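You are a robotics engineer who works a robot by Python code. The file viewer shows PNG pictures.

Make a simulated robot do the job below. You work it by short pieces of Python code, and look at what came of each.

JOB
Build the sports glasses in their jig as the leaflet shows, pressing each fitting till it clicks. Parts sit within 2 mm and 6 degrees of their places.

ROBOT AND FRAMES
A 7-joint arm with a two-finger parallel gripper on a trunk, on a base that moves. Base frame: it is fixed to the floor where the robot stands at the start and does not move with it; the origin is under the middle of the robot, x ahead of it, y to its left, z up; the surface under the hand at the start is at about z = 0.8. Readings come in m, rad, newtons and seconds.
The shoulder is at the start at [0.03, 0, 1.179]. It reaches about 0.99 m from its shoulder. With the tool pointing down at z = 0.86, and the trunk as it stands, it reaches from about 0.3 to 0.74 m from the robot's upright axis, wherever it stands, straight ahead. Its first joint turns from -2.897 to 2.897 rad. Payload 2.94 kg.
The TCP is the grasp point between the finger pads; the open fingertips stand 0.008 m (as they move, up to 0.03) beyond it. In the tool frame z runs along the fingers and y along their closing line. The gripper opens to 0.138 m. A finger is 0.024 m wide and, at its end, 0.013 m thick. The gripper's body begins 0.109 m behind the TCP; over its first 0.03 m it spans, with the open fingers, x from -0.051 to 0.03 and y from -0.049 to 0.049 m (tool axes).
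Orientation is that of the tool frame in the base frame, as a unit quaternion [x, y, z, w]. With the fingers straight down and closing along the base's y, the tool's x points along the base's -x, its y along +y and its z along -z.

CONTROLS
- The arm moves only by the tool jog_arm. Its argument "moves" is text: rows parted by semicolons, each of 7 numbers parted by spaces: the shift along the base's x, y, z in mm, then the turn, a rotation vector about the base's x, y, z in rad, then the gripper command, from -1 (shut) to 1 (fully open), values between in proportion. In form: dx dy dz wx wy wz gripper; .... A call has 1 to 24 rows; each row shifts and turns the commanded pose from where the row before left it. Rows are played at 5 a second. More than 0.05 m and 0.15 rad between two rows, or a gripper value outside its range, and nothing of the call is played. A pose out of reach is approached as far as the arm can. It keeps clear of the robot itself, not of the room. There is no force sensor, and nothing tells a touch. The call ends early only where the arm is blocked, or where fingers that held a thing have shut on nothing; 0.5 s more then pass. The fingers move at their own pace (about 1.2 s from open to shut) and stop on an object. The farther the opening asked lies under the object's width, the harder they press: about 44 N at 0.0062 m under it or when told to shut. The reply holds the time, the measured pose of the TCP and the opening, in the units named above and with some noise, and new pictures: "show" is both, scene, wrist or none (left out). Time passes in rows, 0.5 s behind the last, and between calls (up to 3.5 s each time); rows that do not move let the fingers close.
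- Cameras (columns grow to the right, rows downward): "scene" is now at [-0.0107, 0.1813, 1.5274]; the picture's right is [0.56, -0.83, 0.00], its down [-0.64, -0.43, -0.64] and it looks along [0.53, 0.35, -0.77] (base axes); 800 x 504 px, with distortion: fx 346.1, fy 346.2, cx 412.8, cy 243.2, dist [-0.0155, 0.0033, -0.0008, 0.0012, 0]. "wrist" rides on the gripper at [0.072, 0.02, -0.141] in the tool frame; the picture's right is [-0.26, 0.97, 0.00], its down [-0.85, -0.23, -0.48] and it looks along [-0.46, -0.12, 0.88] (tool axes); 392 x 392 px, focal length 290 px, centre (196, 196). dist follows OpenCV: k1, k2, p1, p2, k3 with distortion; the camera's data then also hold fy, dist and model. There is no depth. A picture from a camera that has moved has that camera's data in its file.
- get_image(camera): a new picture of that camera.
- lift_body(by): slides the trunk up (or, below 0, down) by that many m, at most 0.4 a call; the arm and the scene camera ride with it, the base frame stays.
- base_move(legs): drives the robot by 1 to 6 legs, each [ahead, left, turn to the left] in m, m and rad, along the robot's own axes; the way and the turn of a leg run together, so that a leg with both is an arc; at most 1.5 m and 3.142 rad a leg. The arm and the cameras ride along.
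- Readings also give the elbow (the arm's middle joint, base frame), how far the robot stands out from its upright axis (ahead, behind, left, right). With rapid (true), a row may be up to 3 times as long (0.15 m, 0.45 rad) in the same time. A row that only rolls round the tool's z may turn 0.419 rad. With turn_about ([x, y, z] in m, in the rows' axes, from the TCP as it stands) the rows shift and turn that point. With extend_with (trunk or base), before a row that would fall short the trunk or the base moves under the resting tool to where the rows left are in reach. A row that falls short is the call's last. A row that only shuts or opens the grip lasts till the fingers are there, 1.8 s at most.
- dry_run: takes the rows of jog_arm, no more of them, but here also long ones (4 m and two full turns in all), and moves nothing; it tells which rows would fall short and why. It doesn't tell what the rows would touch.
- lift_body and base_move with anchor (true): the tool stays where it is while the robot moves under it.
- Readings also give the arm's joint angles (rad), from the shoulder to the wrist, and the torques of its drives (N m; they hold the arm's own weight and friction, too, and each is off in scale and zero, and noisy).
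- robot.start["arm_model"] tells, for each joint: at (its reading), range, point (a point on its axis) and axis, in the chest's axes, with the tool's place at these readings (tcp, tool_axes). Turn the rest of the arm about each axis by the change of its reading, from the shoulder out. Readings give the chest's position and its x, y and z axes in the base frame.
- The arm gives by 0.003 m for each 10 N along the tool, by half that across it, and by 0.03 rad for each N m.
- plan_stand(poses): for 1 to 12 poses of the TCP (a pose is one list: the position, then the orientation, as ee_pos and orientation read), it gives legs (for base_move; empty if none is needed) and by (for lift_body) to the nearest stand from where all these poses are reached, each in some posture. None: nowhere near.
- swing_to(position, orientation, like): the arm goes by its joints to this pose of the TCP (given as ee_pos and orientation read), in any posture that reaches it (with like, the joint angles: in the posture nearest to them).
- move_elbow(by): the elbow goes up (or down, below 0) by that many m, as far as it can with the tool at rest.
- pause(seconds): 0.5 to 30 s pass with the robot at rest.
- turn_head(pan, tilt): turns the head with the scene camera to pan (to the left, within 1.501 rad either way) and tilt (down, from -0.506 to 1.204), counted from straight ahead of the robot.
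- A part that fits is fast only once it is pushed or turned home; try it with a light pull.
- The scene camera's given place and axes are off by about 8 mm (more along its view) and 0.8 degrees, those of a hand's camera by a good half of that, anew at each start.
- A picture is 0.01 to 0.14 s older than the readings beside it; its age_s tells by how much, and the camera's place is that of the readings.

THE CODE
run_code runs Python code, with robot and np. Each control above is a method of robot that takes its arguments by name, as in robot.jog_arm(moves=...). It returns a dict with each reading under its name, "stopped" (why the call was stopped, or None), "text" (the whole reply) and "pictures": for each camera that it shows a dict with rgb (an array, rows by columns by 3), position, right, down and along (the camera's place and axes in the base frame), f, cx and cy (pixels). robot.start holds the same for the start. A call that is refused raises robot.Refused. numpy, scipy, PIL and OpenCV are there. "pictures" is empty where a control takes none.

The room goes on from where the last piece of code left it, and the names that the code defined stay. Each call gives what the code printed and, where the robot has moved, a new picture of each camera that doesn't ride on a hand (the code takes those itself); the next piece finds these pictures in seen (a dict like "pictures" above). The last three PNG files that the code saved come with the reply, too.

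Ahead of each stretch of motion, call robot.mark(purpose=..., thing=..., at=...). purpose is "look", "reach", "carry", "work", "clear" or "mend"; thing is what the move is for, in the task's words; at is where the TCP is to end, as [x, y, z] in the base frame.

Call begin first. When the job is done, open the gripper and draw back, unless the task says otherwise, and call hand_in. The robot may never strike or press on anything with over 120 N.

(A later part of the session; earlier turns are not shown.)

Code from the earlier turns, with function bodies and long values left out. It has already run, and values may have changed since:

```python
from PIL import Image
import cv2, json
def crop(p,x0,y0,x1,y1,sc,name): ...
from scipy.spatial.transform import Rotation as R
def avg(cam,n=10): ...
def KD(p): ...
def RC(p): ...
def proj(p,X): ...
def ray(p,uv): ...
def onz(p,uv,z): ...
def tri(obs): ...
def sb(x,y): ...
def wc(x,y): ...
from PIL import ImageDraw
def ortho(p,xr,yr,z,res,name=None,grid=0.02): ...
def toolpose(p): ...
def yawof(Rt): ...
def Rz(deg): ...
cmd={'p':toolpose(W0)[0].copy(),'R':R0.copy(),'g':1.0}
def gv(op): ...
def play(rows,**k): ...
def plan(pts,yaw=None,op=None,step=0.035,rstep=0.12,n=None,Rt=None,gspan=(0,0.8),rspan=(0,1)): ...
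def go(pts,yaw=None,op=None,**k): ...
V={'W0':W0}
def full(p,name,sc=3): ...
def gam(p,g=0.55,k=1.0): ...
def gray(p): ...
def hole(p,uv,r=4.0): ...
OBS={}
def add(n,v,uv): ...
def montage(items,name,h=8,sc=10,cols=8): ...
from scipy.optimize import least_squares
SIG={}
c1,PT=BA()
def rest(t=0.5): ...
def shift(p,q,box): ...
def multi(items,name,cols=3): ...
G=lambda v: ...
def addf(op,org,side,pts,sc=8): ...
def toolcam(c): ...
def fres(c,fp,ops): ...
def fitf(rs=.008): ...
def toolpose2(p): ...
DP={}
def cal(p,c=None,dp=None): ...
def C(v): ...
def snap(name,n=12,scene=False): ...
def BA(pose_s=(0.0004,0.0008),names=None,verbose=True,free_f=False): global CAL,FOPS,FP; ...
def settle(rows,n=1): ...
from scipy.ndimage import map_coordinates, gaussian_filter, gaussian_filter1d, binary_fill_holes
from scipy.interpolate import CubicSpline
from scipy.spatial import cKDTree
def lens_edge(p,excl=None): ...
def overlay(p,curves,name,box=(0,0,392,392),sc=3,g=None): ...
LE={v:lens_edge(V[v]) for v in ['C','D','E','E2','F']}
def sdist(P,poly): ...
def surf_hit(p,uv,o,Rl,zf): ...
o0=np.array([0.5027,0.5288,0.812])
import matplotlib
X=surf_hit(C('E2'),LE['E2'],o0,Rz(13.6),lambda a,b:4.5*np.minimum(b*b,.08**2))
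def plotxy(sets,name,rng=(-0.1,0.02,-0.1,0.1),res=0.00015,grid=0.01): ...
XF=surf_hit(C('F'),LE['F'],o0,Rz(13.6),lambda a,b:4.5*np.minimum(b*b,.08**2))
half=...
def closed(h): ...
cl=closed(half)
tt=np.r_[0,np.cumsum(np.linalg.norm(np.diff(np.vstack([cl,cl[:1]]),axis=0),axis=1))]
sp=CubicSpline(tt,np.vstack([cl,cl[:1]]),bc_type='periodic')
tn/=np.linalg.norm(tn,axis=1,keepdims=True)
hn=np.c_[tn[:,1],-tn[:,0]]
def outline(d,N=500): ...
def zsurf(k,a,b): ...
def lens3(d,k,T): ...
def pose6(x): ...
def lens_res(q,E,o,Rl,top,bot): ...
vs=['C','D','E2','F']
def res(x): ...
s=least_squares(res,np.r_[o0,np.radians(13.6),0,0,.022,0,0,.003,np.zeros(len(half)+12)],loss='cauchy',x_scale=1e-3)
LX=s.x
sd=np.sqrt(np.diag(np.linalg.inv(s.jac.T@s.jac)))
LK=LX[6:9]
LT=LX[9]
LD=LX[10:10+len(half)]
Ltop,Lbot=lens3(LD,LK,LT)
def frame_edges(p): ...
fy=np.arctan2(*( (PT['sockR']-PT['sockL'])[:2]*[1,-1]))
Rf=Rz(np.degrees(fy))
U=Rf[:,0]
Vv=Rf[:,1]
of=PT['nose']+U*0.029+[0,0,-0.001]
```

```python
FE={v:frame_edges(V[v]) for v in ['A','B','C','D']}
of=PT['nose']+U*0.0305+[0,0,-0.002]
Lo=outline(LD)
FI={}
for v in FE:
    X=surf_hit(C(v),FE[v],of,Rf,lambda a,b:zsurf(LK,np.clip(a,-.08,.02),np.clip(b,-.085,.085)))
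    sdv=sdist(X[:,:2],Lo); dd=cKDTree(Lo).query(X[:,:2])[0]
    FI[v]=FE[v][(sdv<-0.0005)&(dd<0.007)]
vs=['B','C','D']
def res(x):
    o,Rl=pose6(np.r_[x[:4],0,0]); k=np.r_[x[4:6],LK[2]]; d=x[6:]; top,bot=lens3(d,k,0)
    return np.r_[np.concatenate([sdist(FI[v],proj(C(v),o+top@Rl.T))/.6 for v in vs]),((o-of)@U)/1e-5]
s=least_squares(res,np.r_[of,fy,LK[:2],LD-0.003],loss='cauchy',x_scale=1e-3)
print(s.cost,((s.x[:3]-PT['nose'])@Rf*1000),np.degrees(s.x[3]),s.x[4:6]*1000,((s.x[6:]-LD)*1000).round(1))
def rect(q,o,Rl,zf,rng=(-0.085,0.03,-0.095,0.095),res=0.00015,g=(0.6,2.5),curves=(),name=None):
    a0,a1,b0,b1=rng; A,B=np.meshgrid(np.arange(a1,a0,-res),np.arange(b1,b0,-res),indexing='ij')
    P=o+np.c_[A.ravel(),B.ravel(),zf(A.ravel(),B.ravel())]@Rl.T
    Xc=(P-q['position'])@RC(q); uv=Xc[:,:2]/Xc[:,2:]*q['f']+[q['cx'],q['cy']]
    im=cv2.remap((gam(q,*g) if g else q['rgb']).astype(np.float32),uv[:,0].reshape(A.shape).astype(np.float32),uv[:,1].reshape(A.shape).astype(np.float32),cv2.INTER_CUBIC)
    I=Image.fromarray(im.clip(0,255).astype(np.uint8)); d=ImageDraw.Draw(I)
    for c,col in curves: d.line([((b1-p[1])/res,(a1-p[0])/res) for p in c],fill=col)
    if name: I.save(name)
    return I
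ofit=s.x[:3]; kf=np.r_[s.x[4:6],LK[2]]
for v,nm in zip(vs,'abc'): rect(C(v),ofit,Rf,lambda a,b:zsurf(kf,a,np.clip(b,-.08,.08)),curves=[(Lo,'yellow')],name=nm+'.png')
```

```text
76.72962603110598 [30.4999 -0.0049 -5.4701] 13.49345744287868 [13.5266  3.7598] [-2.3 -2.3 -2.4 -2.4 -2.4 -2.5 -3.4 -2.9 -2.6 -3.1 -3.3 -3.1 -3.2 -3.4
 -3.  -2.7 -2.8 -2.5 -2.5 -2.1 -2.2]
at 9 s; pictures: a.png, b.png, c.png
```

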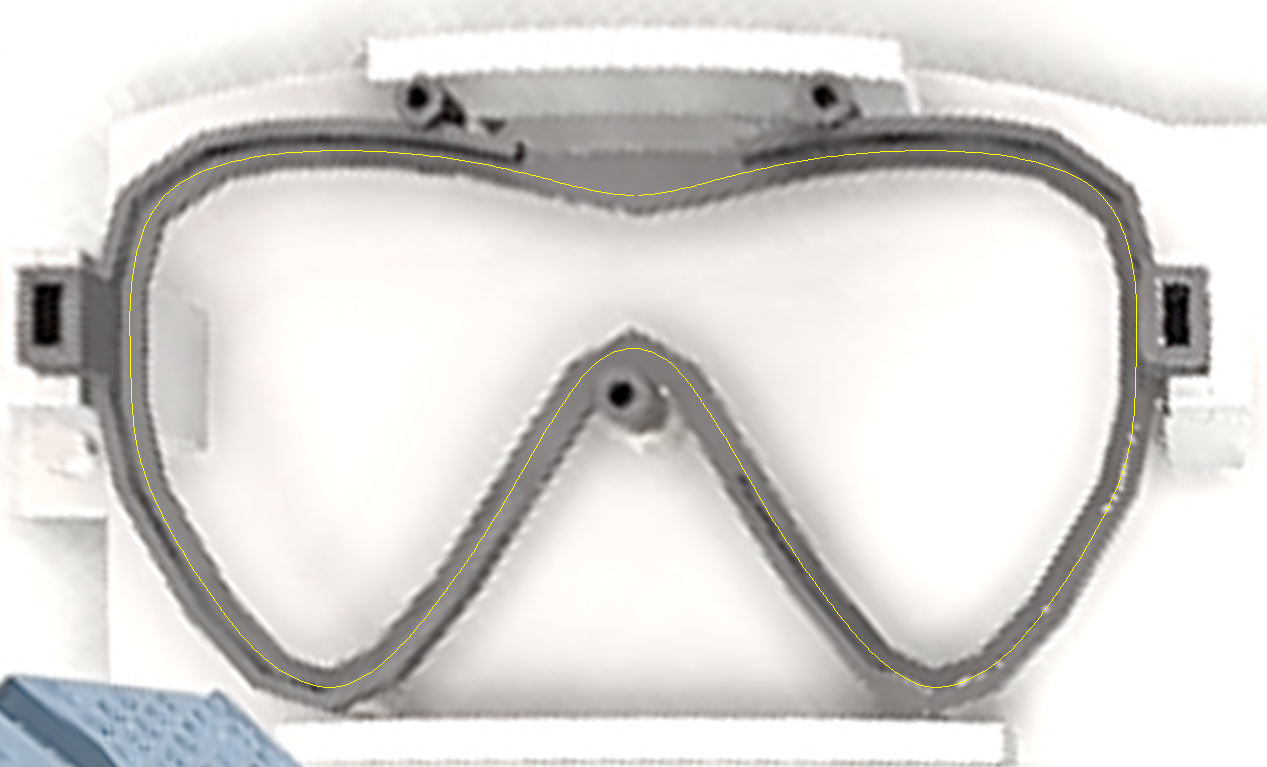

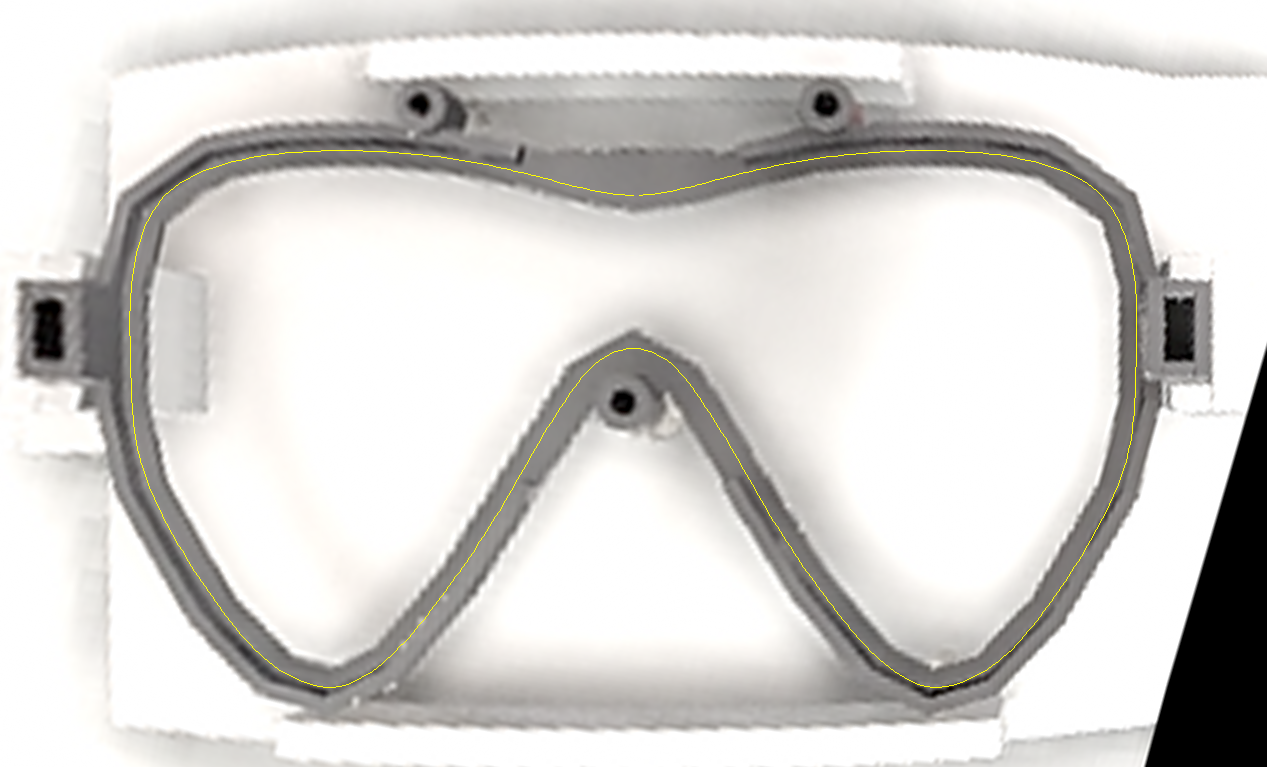

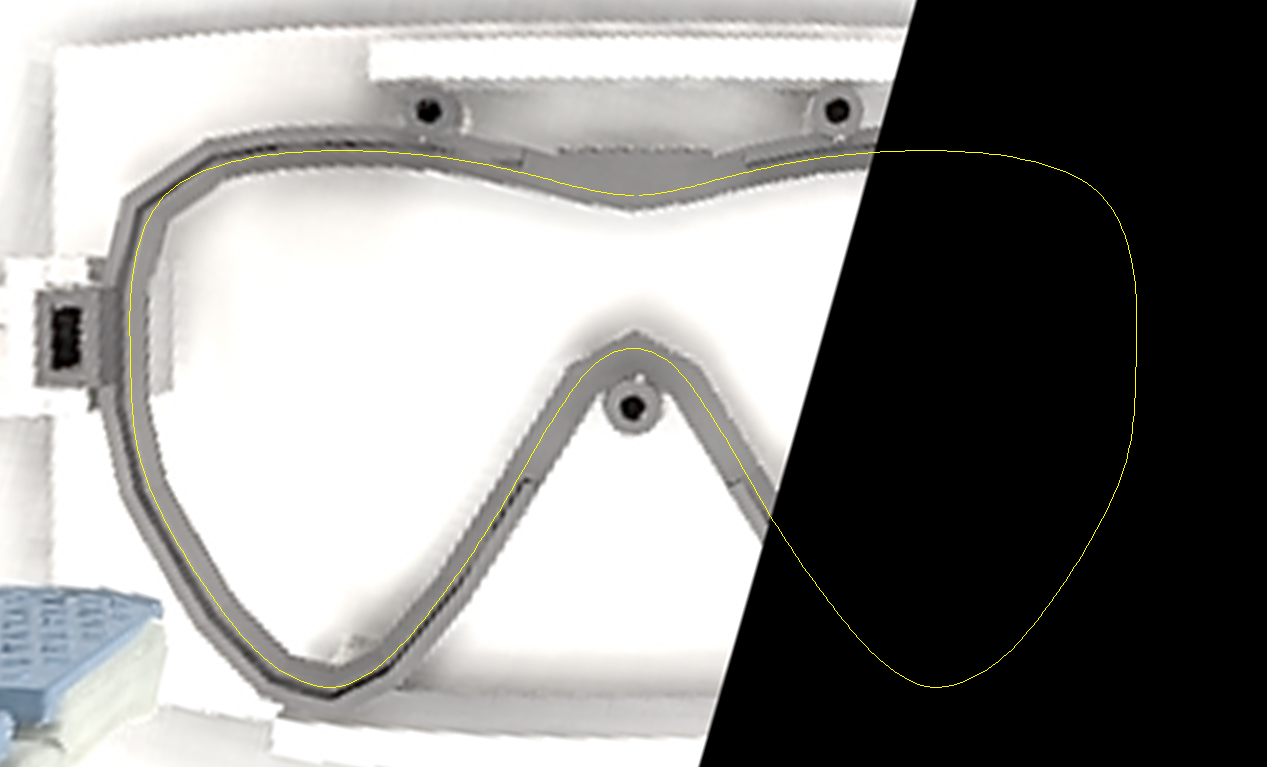

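```python
for v in ['A','B','C','D','E','E2','F']: print(v,((C(v)['t']-V[v]['cmd'])*1000).round(1))
oL,RL=pose6(LX[:6]); gp=oL+RL@[-0.015,0,0]; gp[2]=0.8422
rows=settle(plan([gp],yaw=103.5,op=0.046,step=0.012))
print(robot.dry_run(moves='; '.join(' '.join('%.5f'%x for x in r) for r in rows))['text'])
```

```text
A [-0.6 -0.9  0.1]
B [-0.5  0.2  0.6]
C [-0.4 -0.   1. ]
D [-0.7  0.7 -1.1]
E [-0.  -0.1 -0.5]
E2 [-0.3  0.4 -0.4]
F [0.1 0.4 1.8]
every row is in reach
at 9 s; pictures: scene
```

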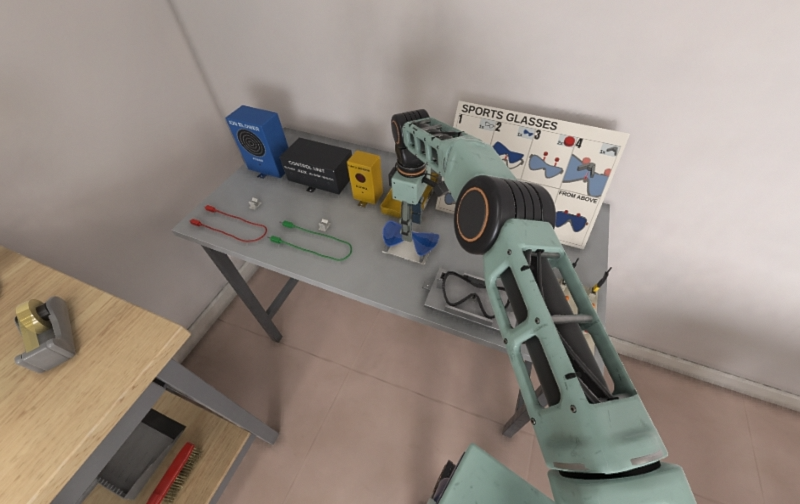

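```python
gp[2]=0.8412
robot.mark(purpose='reach',thing='lens',at=gp.tolist())
play(settle(plan([gp],yaw=103.5,op=0.046,step=0.012)))
snap('G',scene=True)
def lens_pose_fit(v,o,Rl,sig=(0.002,0.002,0.002,0.02,0.004,0.004),q=None):
    q=q or C(v); E=lens_edge(V[v]); sig=np.array(sig)
    e0=cKDTree(proj(q,o+Ltop@Rl.T)).query(E)[0]; E=E[e0<10]
    def res(x): return np.r_[lens_res(q,E,o+Rl@x[:3],Rl@R.from_euler('ZYX',x[3:]).as_matrix(),Ltop,Lbot)/.5,x/sig]
    s=least_squares(res,np.zeros(6),loss='soft_l1',x_scale=1e-3); s=least_squares(res,s.x,loss='cauchy',x_scale=1e-3)
    print('lens fit',v,len(E),'d mm',(s.x[:3]*1000).round(2),'deg',np.degrees(s.x[3:]).round(2),'med',np.median(abs(s.fun)).round(2))
    return o+Rl@s.x[:3],Rl@R.from_euler('ZYX',s.x[3:]).as_matrix()
o,Rl=lens_pose_fit('G',oL,RL); q=C('G'); print('grip centre in tool',(o+Rl@[-.015,0,0]-q['t'])@q['Rt']*1000)
crop(gam(V['G'],0.8,1.5),130,120,270,240,9,'b.png')
```

```text
G t=10.6 cmd [0.4879 0.5265 0.8412] cam-cmd [ 0.5 -0.6  2.7] ee-cmd [-0.5 -0.8  2.6] ypr [103.54  -0.4   -0.05] op 0.0471 
   tq [-1.16, -26.28, 2.18, -7.56, 0.08, 0.07, 0.0] q [-0.756, 1.391, 0.36, 0.586, -0.384, 1.199, -0.841]
lens fit G 349 d mm [0.27 0.   0.38] deg [-0.02  0.02 -0.02] med 0.29
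grip centre in tool [-0.7499 -0.2243 31.7432]
at 11 s; pictures: scene, b.png
```

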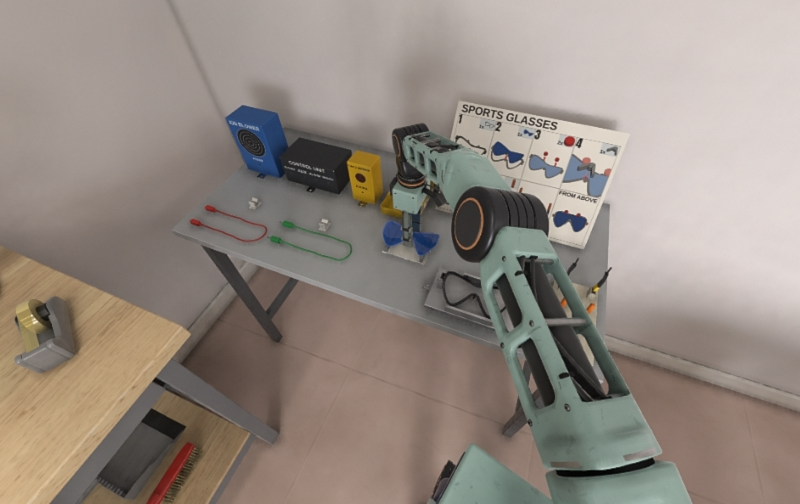

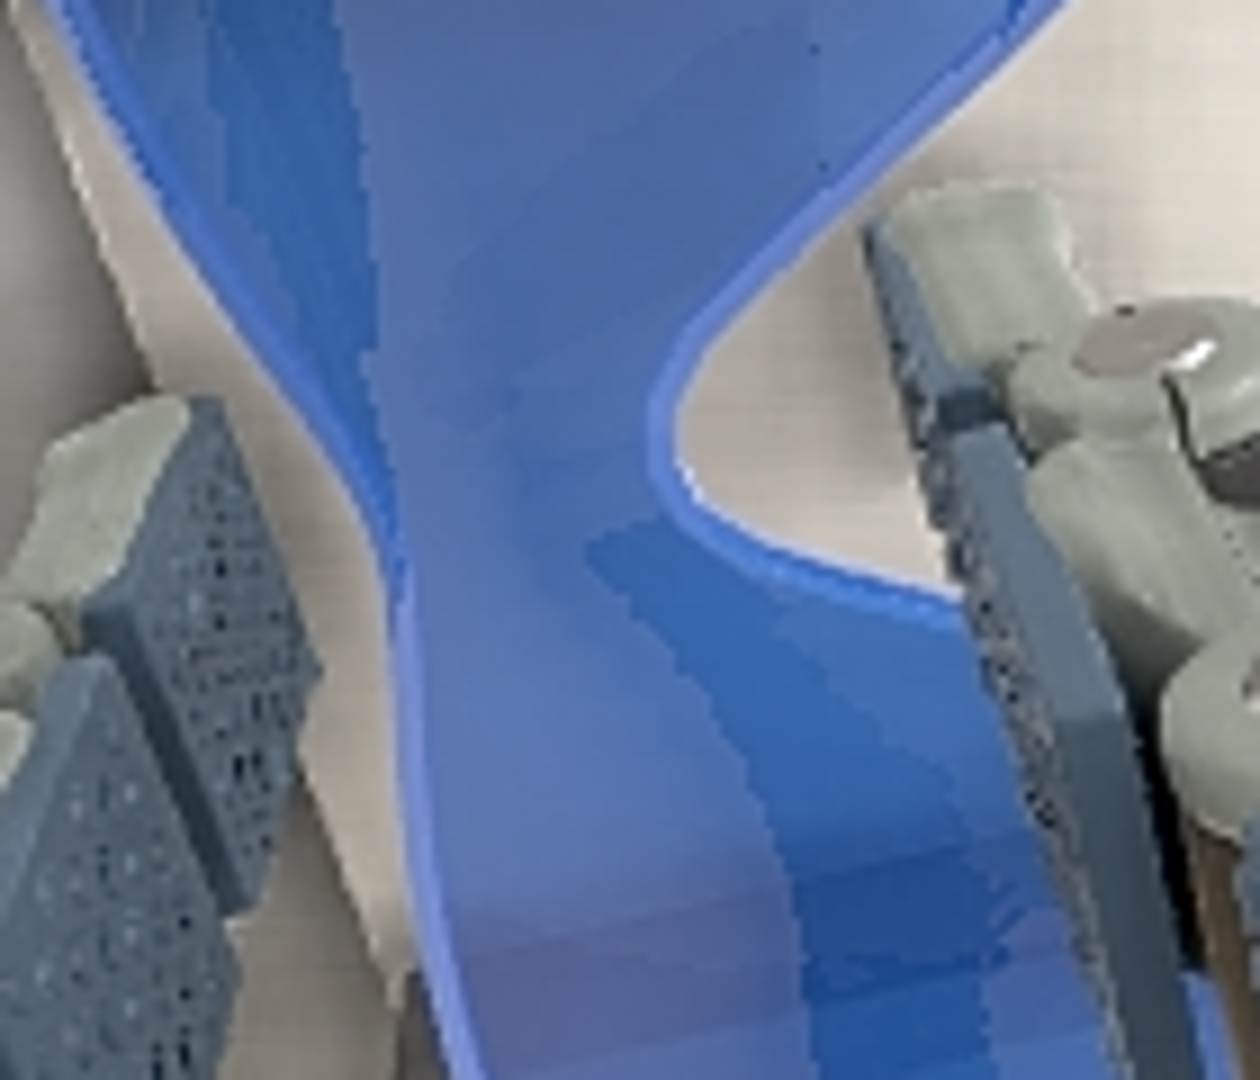

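```python
addf(.0471,(130,120),-1,[(221,396),(326,672),(122,614),(249,910)],9); addf(.0471,(130,120),1,[(859,232),None,None,None],9)
BA(verbose=['nose'])
print((oL-PT['standNR'])*1000)
```

```text
cost 48.4 n 167 cal [ 0.24  1.89 -0.    0.19  2.54  9.79  0.   -0.  ] sd [0.37 0.32 0.1  1.43 1.61 1.11 0.01 0.01]
[0.1378, 0.1247, 0.0994, 0.0557, 0.0471] [11.77 32.16  0.09 11.43  1.62 12.74 18.84 27.26 32.92 33.63]
nose [0.4136 0.2979 0.8235] {'A': [-0.1, 0.0], 'B': [-0.0, 0.0], 'C': [0.1, 0.1], 'D': [-0.0, 0.0], 'W0': [-0.1, -0.0]}
[65.3384 76.8949 14.8493]
at 11 s; pictures: none, as the robot has not moved
```

```python
d=Vv*0.7
play([[d[0],d[1],-0.8,0,0,0,gv(0.039)],[0,0,0,0,0,0,gv(0.030)]])
snap('H')
o,Rl=lens_pose_fit('H',oL,RL); q=C('H'); print('grip centre in tool',(o+Rl@[-.015,0,0]-q['t'])@q['Rt']*1000)
crop(gam(V['H'],0.8,1.5),130,120,270,240,9,'b.png')
```

```text
H t=11.4 cmd [0.4877 0.5272 0.8404] cam-cmd [ 0.6 -1.2  2.7] ee-cmd [-1.2 -0.7  2. ] ypr [103.51  -0.25   0.05] op 0.0354 
   tq [-0.92, -26.92, 2.19, -7.1, 0.0, -0.11, 0.07] q [-0.757, 1.395, 0.36, 0.581, -0.384, 1.199, -0.841]
lens fit H 282 d mm [-0.41 -0.33  0.61] deg [-0.31  0.07  0.08] med 0.26
grip centre in tool [ 0.0966  0.0356 30.4045]
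at 11 s; pictures: scene, b.png
```

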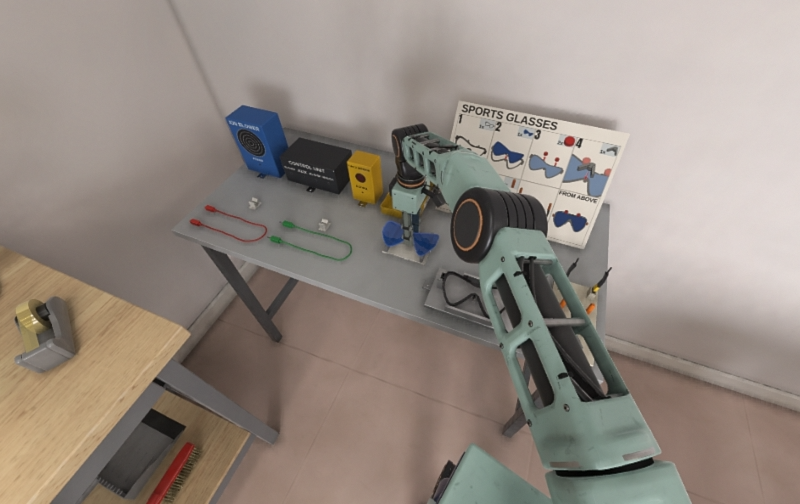

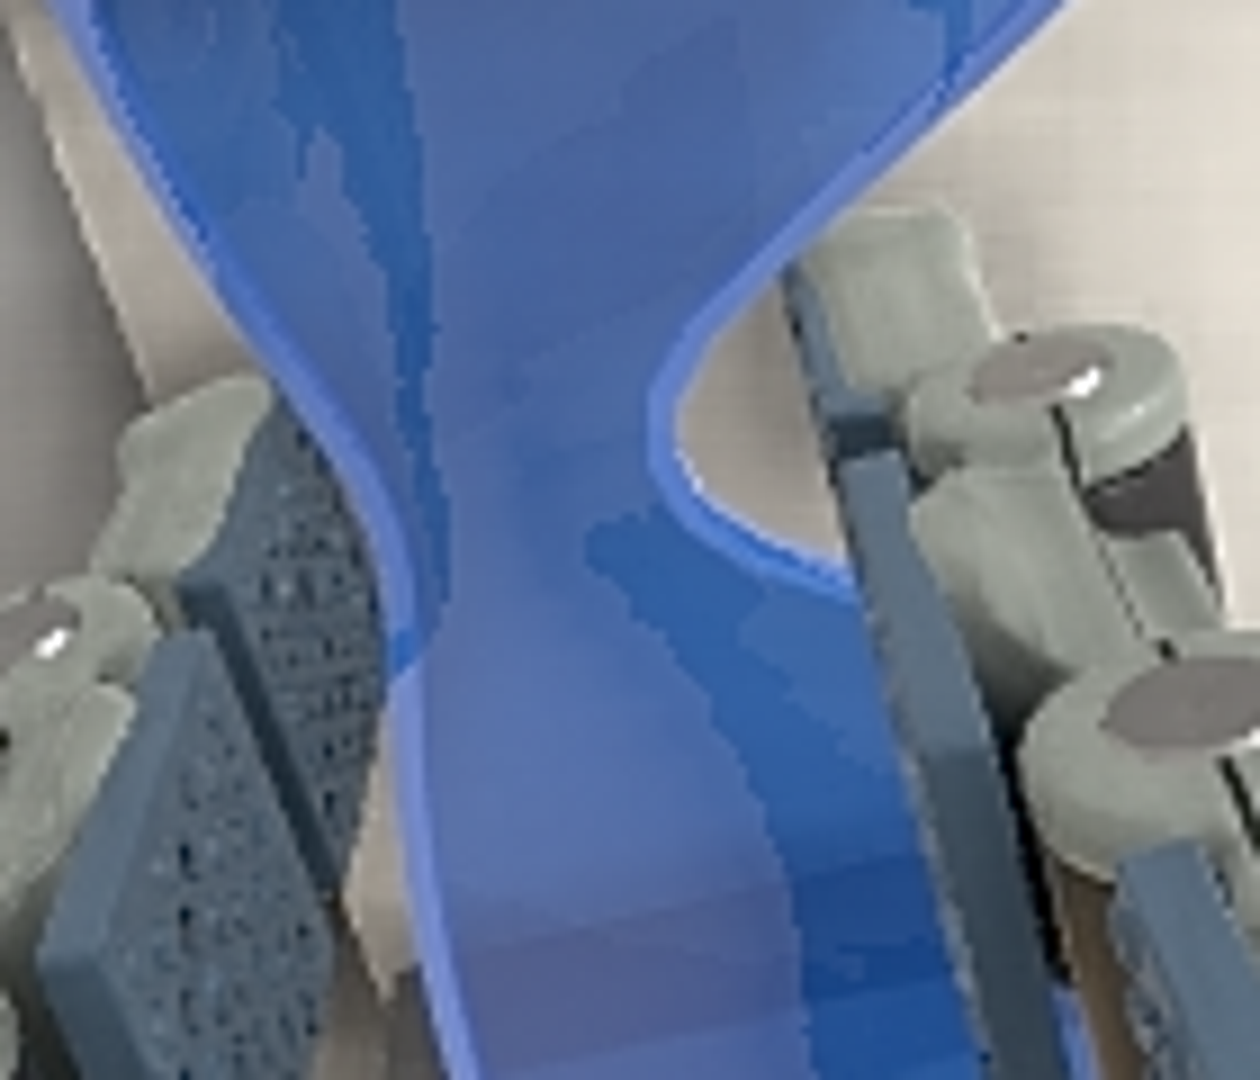

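```python
TL=PT['nose']+U*0.0156
robot.mark(purpose='carry',thing='lens',at=[TL[0],TL[1],0.858])
p0=cmd['p'].copy()
def arc(p1,zc,lead=0.5):
    p0=cmd['p']; p1=np.array(p1,float); d=p1-p0; d[2]=0; L=np.linalg.norm(d); e=d/L; r=min(0.025,L/3)
    pts=[]
    if zc-p0[2]>0.012: pts.append([p0[0],p0[1],max(zc-0.018,(p0[2]+zc)/2)])
    pts.append([*(p0+e*r)[:2],zc]); pts.append([*(p1-e*r)[:2],zc])
    if zc-p1[2]>0.025: pts.append([p1[0],p1[1],zc-0.018])
    pts.append(p1); return pts
play(settle(plan(arc([TL[0],TL[1],0.873],0.908),yaw=103.7,step=0.028)))
snap('I',scene=True)
full(V['I'],'a.png')
crop(gam(V['I'],0.7,1.5),110,0,300,250,5,'b.png')
```

```text
I t=15.0 cmd [0.4288 0.3015 0.873 ] cam-cmd [-0.  -1.1  0.4] ee-cmd [-0.4 -0.7  0.3] ypr [103.54   0.04  -0.2 ] op 0.0354 
   tq [-0.84, -18.98, 2.14, -4.59, -0.03, -0.02, 0.08] q [-0.393, 0.796, 0.333, 1.777, -0.405, 0.641, -0.845]
at 15 s; pictures: scene, a.png, b.png
```

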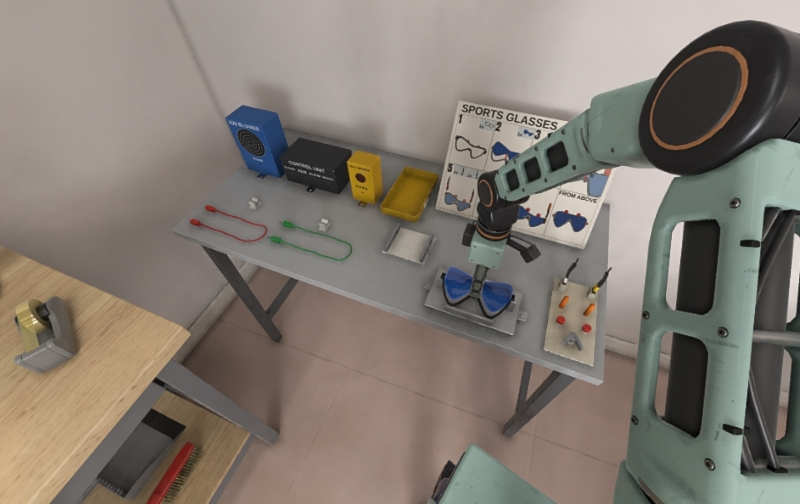

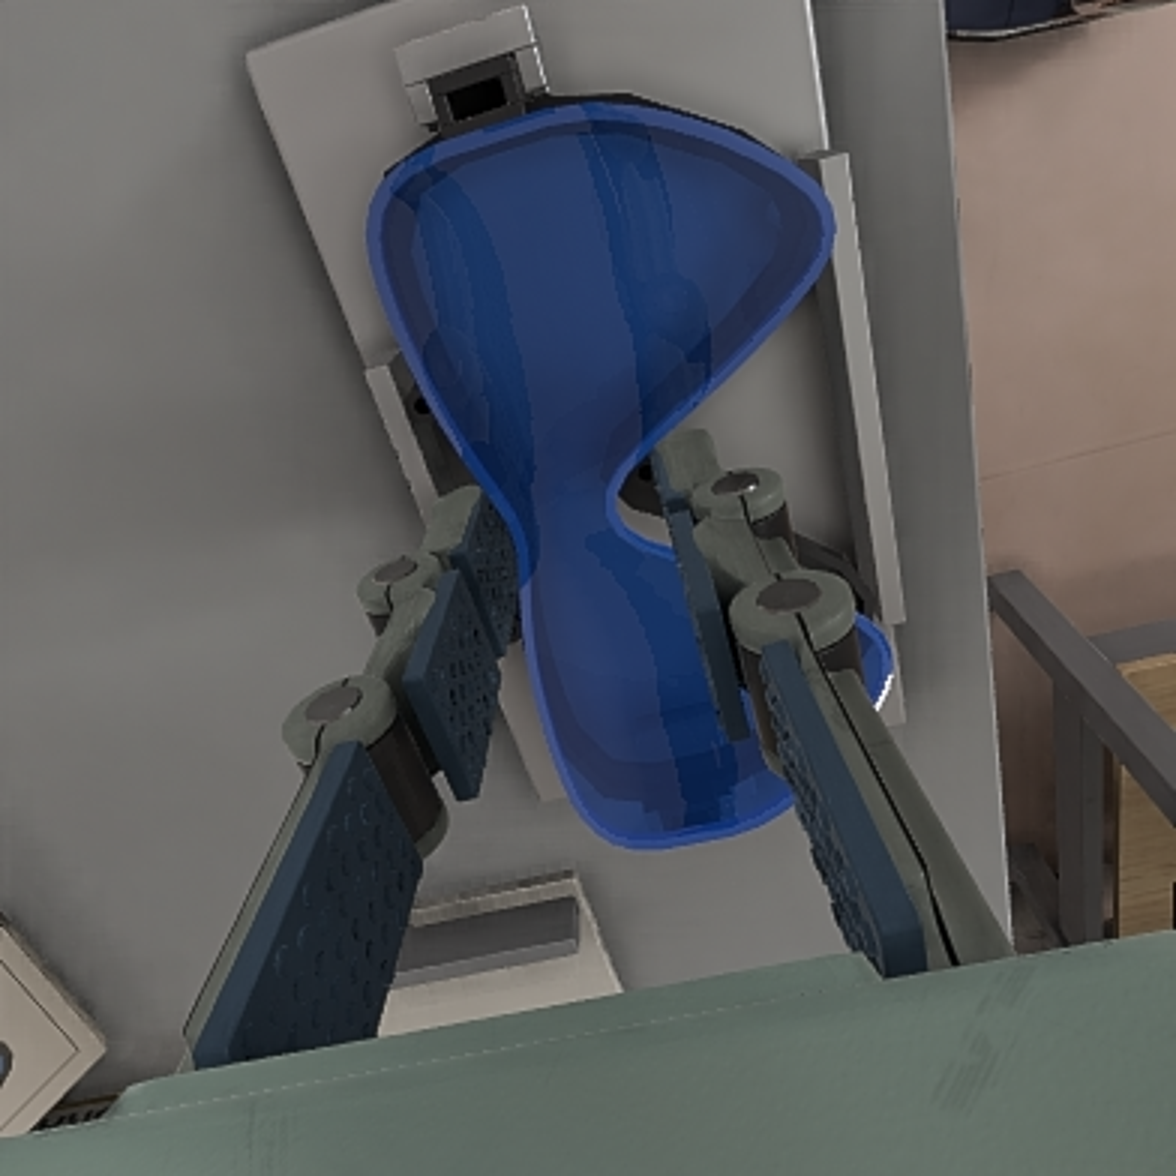

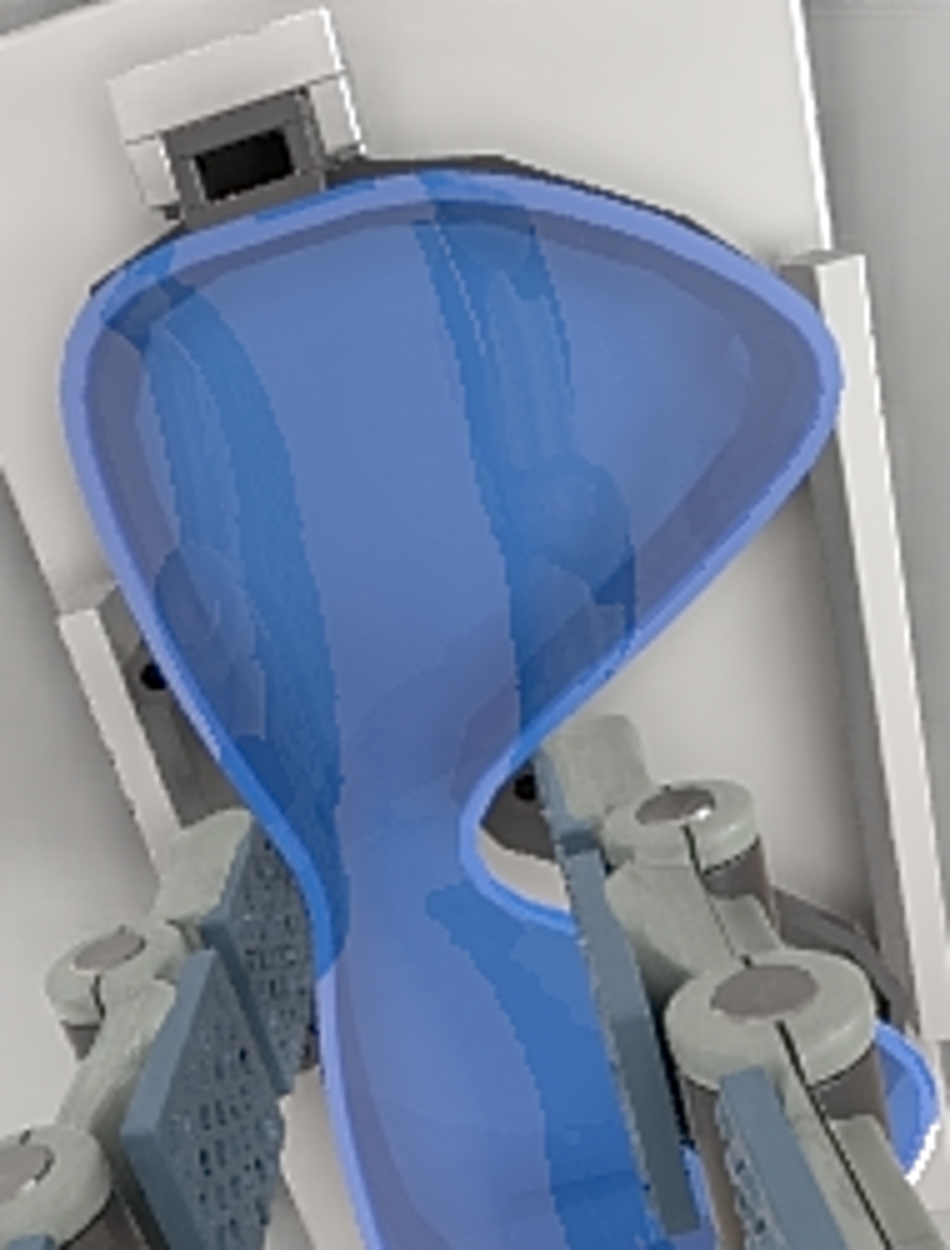

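```python
def track(n,v,ref=None,h=7,sr=5,thr=0.88):
    X=PT[n]; q=C(v); uv0=proj(q,X)[0]
    if not(h+1<uv0[0]<390-h and h+1<uv0[1]<390-h) or (X-q['position'])@q['along']<0.03: return None
    dv=lambda c:(X-c['position'])/np.linalg.norm(X-c['position'])
    refs=[ref] if ref else sorted([r for r in OBS[n] if r!=v],key=lambda r:-dv(C(r))@dv(q)+0.02*abs(np.log(np.linalg.norm(X-C(r)['position'])/np.linalg.norm(X-q['position']))))[:2]
    best=None; g=gaussian_filter(gray(V[v]),0.6)
    yy,xx=np.mgrid[-h:h+1,-h:h+1]; off=np.c_[xx.ravel(),yy.ravel()].astype(float); w=np.exp(-(off**2).sum(1)/(2*(h*.6)**2))
    def nrm(a): a=a-(a*w).sum(-1,keepdims=True)/w.sum(); return a*np.sqrt(w)/np.sqrt((a*a*w).sum(-1,keepdims=True)+1e-9)
    for r in refs:
        cr=C(r); P=onz(q,uv0+off,X[2]); ur=proj(cr,P)+(OBS[n][r]-proj(cr,X)[0])
        T=nrm(map_coordinates(gaussian_filter(gray(V[r]),0.6),[ur[:,1],ur[:,0]],order=3,mode='nearest'))
        c=np.zeros(2)
        for st,rr in [(1,sr),(.25,3),(.06,3)]:
            d=np.array([(i,j) for i in range(-rr,rr+1) for j in range(-rr,rr+1)])*st+c
            Pq=uv0+d[:,None]+off[None]; sc=nrm(map_coordinates(g,[Pq[...,1],Pq[...,0]],order=3,mode='nearest'))@T
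            c=d[sc.argmax()]
        if sc.max()>thr and (best is None or sc.max()>best[1]+0.02): best=(uv0+c,sc.max(),r)
    return best
def locate(v,names=None,ps=(0.0005,0.0008),thr=0.9,verbose=True):
    ob={}
    for n in names or [n for n in PT if n in OBS and n not in DEAD]:
        t=track(n,v,thr=thr)
        if t: ob[n]=t
    for it in range(2):
        ns=list(ob); X=np.array([PT[n] for n in ns]); uv=np.array([ob[n][0] for n in ns]); sg=np.array([SIG.get(n,.35) for n in ns])[:,None]
        f=lambda d:np.r_[((proj(cal(V[v],None,d),X)-uv)/sg).ravel(),d/np.array([ps[0]]*3+[ps[1]]*3)]
        s=least_squares(f,np.zeros(6),loss='soft_l1',x_scale=1e-3); DP[v]=s.x; e=proj(C(v),X)-uv
        for n,ee,g in zip(ns,e,sg):
            if np.linalg.norm(ee)>max(1.3,2*g[0]): ob.pop(n)
    for n in ob: add(n,v,ob[n][0])
    if verbose: print('locate',v,(s.x*1000).round(2),{n:ee.round(1).tolist() for n,ee in zip(ns,e)})
    print('  true-cmd (u,v,z) mm',((C(v)['t']-V[v]['cmd'])@Rf*1000).round(2))
    return C(v)
DEAD=set()
def newpt(n,v,uv,z,views,sig=0.4,sr=6):
    add(n,v,uv); PT[n]=onz(C(v),uv,z); SIG[n]=sig
    for w in views:
        t=track(n,w,sr=sr,thr=.8)
        if t:
            add(n,w,t[0]); X=tri([(C(a),b) for a,b in OBS[n].items()])[0]
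            if abs(X[2]-z)<0.008: PT[n]=X
    print(n,list(OBS[n]),*(tri([(C(a),b) for a,b in OBS[n].items()]) if len(OBS[n])>1 else []))
locate('I')
newpt('wallNR','I',np.array([110,0])+np.array([864,254])/5-.5,0.8255,['C','B','A'])
newpt('postRF','I',np.array([110,0])+np.array([106,82])/5-.5,0.84,['C','B','A'])
newpt('postRN','I',np.array([110,0])+np.array([366,150])/5-.5,0.834,['C','B'],sig=.6)
BA(verbose=['nose','pinL','pinR','sockL','sockR','wallNR','postRF','postRN'])
def frame_axes():
    global Rf,U,Vv,fy
    fy=np.arctan2(*((PT['sockR']-PT['sockL'])[:2]*[1,-1])); Rf=Rz(np.degrees(fy)); U=Rf[:,0]; Vv=Rf[:,1]
frame_axes()
qH=C('H'); oH,RH=lens_pose_fit('H',oL,RL); oT=(oH-qH['t'])@qH['Rt']; RT=qH['Rt'].T@RH
def lens_err(v):
    q=C(v); o,Rl=lens_pose_fit(v,q['t']+q['Rt']@oT,q['Rt']@RT,sig=(.001,.001,.001,.01,.02,.02))
    print('lens centre vs target (u,v) and z over boss',((o+Rl@[-.0306,0,0]-PT['nose'])@Rf*1000).round(2),'ypr',R.from_matrix(Rf.T@Rl).as_euler('ZYX',degrees=True).round(2))
lens_err('I'); print(((C('I')['t']-V['I']['cmd'])@Rf*1000).round(2))
```

```text
locate I [-0.19 -0.31  0.78 -0.21 -0.2   0.01] {'sockR': [0.2, 0.1], 'jigFR': [-0.5, -0.3], 'jigFL': [-0.1, 0.0], 'wallNL': [0.3, -0.2], 'wallFR': [-0.2, 0.1]}
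  true-cmd (u,v,z) mm [-0.68 -1.09  1.15]
wallNR ['I', 'C'] [0.3734 0.2323 0.8232] [array([-0.,  0.]), array([ 0., -0.])]
postRF ['I', 'C', 'B', 'A'] [0.4564 0.2135 0.8453] [array([-0. ,  0.4]), array([-0. , -0.5]), array([0.4, 0.2]), array([-0.2, -0. ])]
postRN ['I', 'C', 'B'] [0.4313 0.2202 0.8193] [array([1. , 1.6]), array([1.2, 1.8]), array([-2.6, -0.7])]
cost 63.0 n 186 cal [ 0.2   1.9  -0.    0.27  2.77  9.79  0.   -0.  ] sd [0.36 0.32 0.1  1.4  1.53 1.1  0.01 0.01]
[0.1378, 0.1247, 0.0994, 0.0557, 0.0471] [11.77 32.17  0.09 11.43  1.62 12.75 18.85 27.27 32.93 33.64]
nose [0.4136 0.2979 0.8232] {'A': [-0.1, 0.1], 'B': [-0.0, 0.0], 'C': [0.1, 0.1], 'D': [-0.0, 0.0], 'W0': [-0.1, -0.0]}
pinL [0.449  0.3369 0.8274] {'A': [0.1, -0.1], 'B': [-0.1, 0.0], 'C': [0.2, 0.1], 'D': [-0.1, -0.0], 'W0': [-0.1, 0.0]}
pinR [0.4629 0.2789 0.8271] {'A': [0.1, -0.1], 'B': [-0.1, 0.1], 'C': [0.0, -0.1], 'D': [-0.0, 0.0]}
sockR [0.4429 0.2212 0.8499] {'A': [-0.1, 0.2], 'B': [0.3, 0.1], 'C': [-0.2, -0.1], 'I': [0.1, -0.0], 'W0': [-0.2, -0.2]}
sockL [0.4047 0.3794 0.8505] {'B': [-0.1, -0.1], 'C': [-0.1, 0.1], 'D': [0.1, 0.0]}
wallNR [0.3732 0.2324 0.8219] {'C': [-0.0, 0.0], 'I': [0.0, -0.0]}
postRF [0.4565 0.2135 0.8447] {'A': [-0.2, -0.1], 'B': [0.4, 0.2], 'C': [-0.1, -0.5], 'I': [-0.0, 0.2]}
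postRN [0.4317 0.2196 0.8215] {'B': [-3.8, -0.3], 'C': [0.4, 0.5], 'I': [0.1, 0.2]}
lens fit H 282 d mm [-0.41 -0.33  0.6 ] deg [-0.31  0.06  0.06] med 0.26
lens fit I 200 d mm [-0.27 -0.55  1.04] deg [-0.07 -0.54 -0.34] med 0.44
lens centre vs target (u,v) and z over boss [-0.98 -1.68 21.06] ypr [-0.44  0.07 -0.59]
[-0.6  -1.01  0.8 ]
at 15 s; pictures: none, as the robot has not moved
```

```python
OBS.pop('postRN'); PT.pop('postRN'); BA(verbose=['nose']); frame_axes()
q=C('I'); E=lens_edge(V['I'])
overlay(V['I'],[(E,'yellow','.'),(lens_edge(V['H']),'red','.')],'a.png',(110,20,305,290),5,(0.7,1.5))
multi([(gam(V['H'],.7,1.5),(130,130,260,220),8),(gam(V['I'],.7,1.5),(130,130,260,220),8)],'b.png',1)
lens_err('I')
```

```text
cost 52.8 n 183 cal [ 0.19  1.89 -0.    0.24  2.85  9.79  0.   -0.  ] sd [0.36 0.32 0.1  1.4  1.53 1.1  0.01 0.01]
[0.1378, 0.1247, 0.0994, 0.0557, 0.0471] [11.77 32.17  0.09 11.43  1.62 12.76 18.85 27.27 32.93 33.65]
nose [0.4136 0.2979 0.8232] {'A': [-0.1, 0.1], 'B': [-0.1, 0.0], 'C': [0.1, 0.1], 'D': [-0.0, 0.0], 'W0': [-0.1, -0.0]}
lens fit I 200 d mm [-0.27 -0.55  1.03] deg [-0.07 -0.54 -0.34] med 0.44
lens centre vs target (u,v) and z over boss [-0.98 -1.7  21.07] ypr [-0.44  0.07 -0.59]
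at 15 s; pictures: a.png, b.png
```

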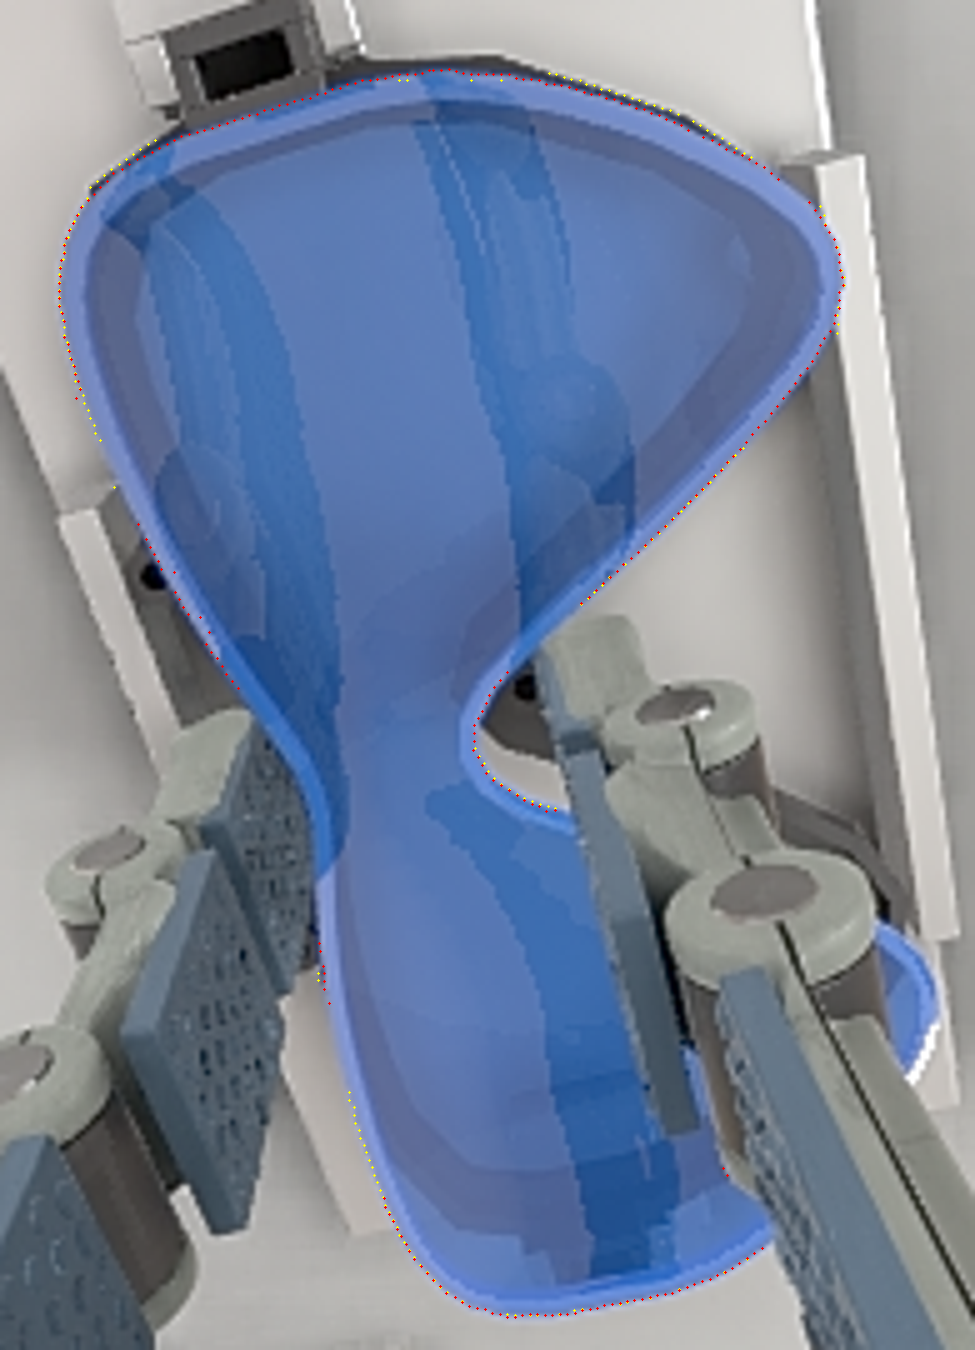

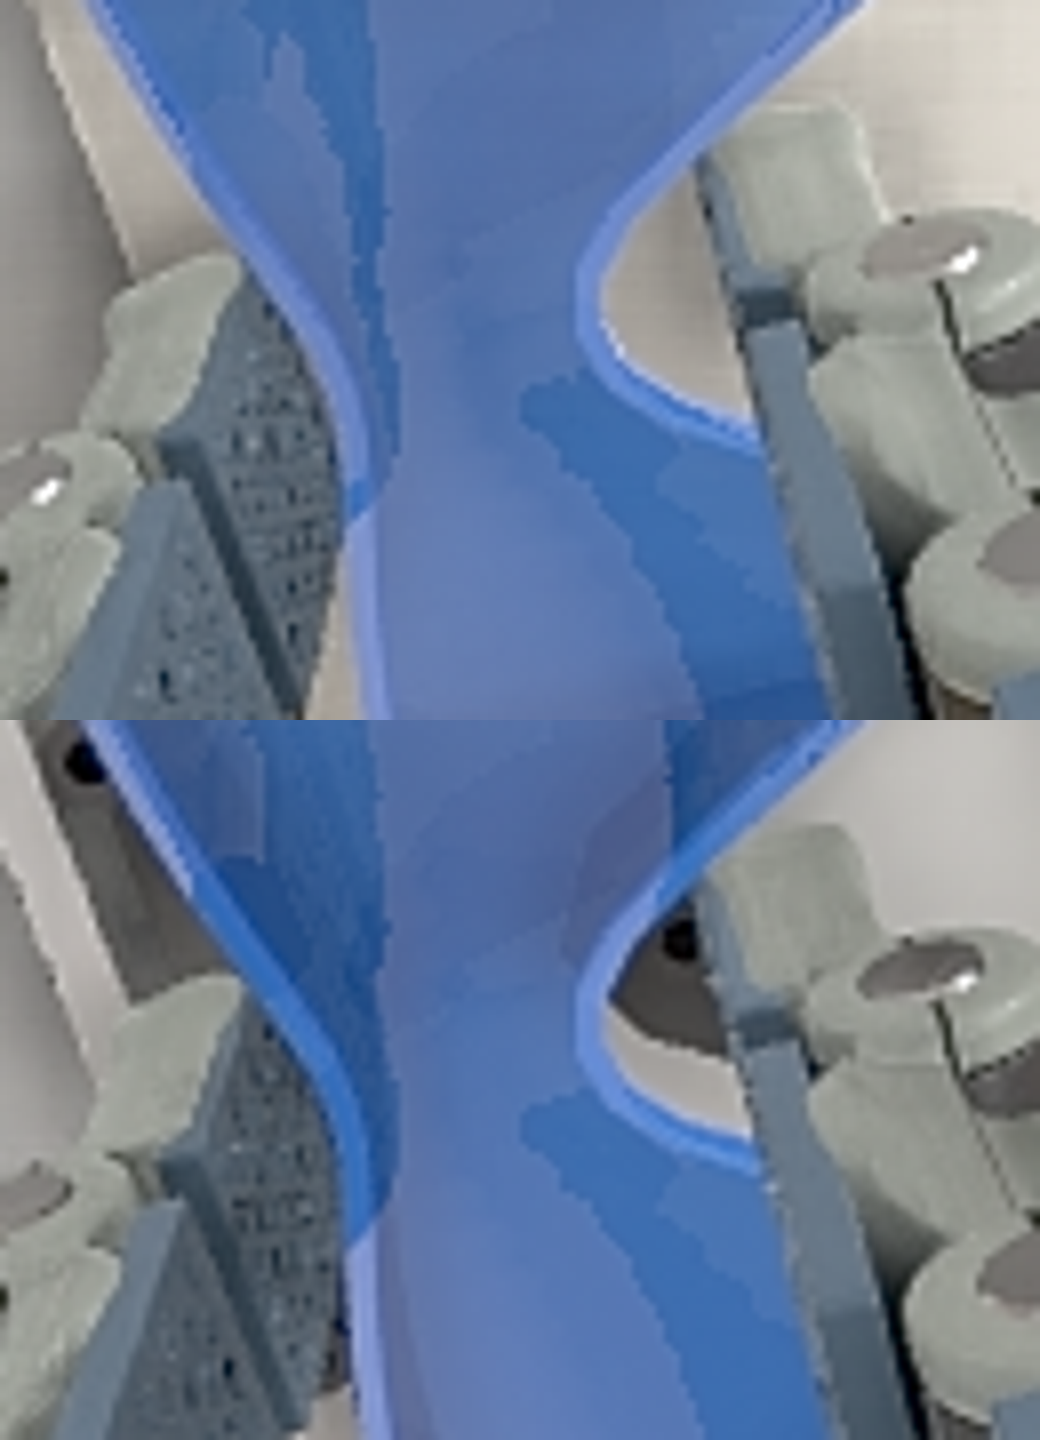

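```python
def lens_err(v):
    q=C(v); o,Rl=q['t']+q['Rt']@oT,q['Rt']@RT
    e=(o+Rl@[-.0306,0,0]-PT['nose'])@Rf; y=R.from_matrix(Rf.T@Rl).as_euler('ZYX',degrees=True)
    print('lens centre vs target (u,v) and z over boss',(e*1000).round(2),'ypr',y.round(2)); return e,y
e,y=lens_err('I')
tgt=cmd['p']+Rf@[-e[0],-e[1],-0.0140]
play(settle(plan([tgt],yaw=103.7-y[0],step=0.007)))
snap('J'); locate('J'); lens_err('J')
crop(gam(V['J'],0.7,1.5),110,0,305,290,5,'b.png')
```

```text
lens centre vs target (u,v) and z over boss [-0.71 -1.19 20.33] ypr [-0.37  0.61 -0.25]
J t=16.0 cmd [0.4292 0.3028 0.859 ] cam-cmd [-1.8 -0.   1.6] ee-cmd [-0.4 -0.9  0.9] ypr [104.03   0.13  -0.2 ] op 0.0354 
   tq [-1.1, -20.46, 2.61, -4.79, 0.01, 0.01, 0.07] q [-0.405, 0.826, 0.323, 1.768, -0.417, 0.621, -0.841]
locate J [0.14 0.31 0.36 0.11 0.06 0.37] {'sockR': [-1.0, -0.0], 'jigFR': [0.2, -0.1], 'jigFL': [0.1, 0.2], 'wallNL': [0.3, -0.4], 'wallFR': [-0.2, 0.4], 'wallNR': [0.0, 0.2], 'postRF': [0.4, 0.0]}
  true-cmd (u,v,z) mm [-0.98  0.07  1.63]
lens centre vs target (u,v) and z over boss [-0.43  0.98  7.17] ypr [ 0.13  0.7  -0.21]
at 16 s; pictures: scene, b.png
```

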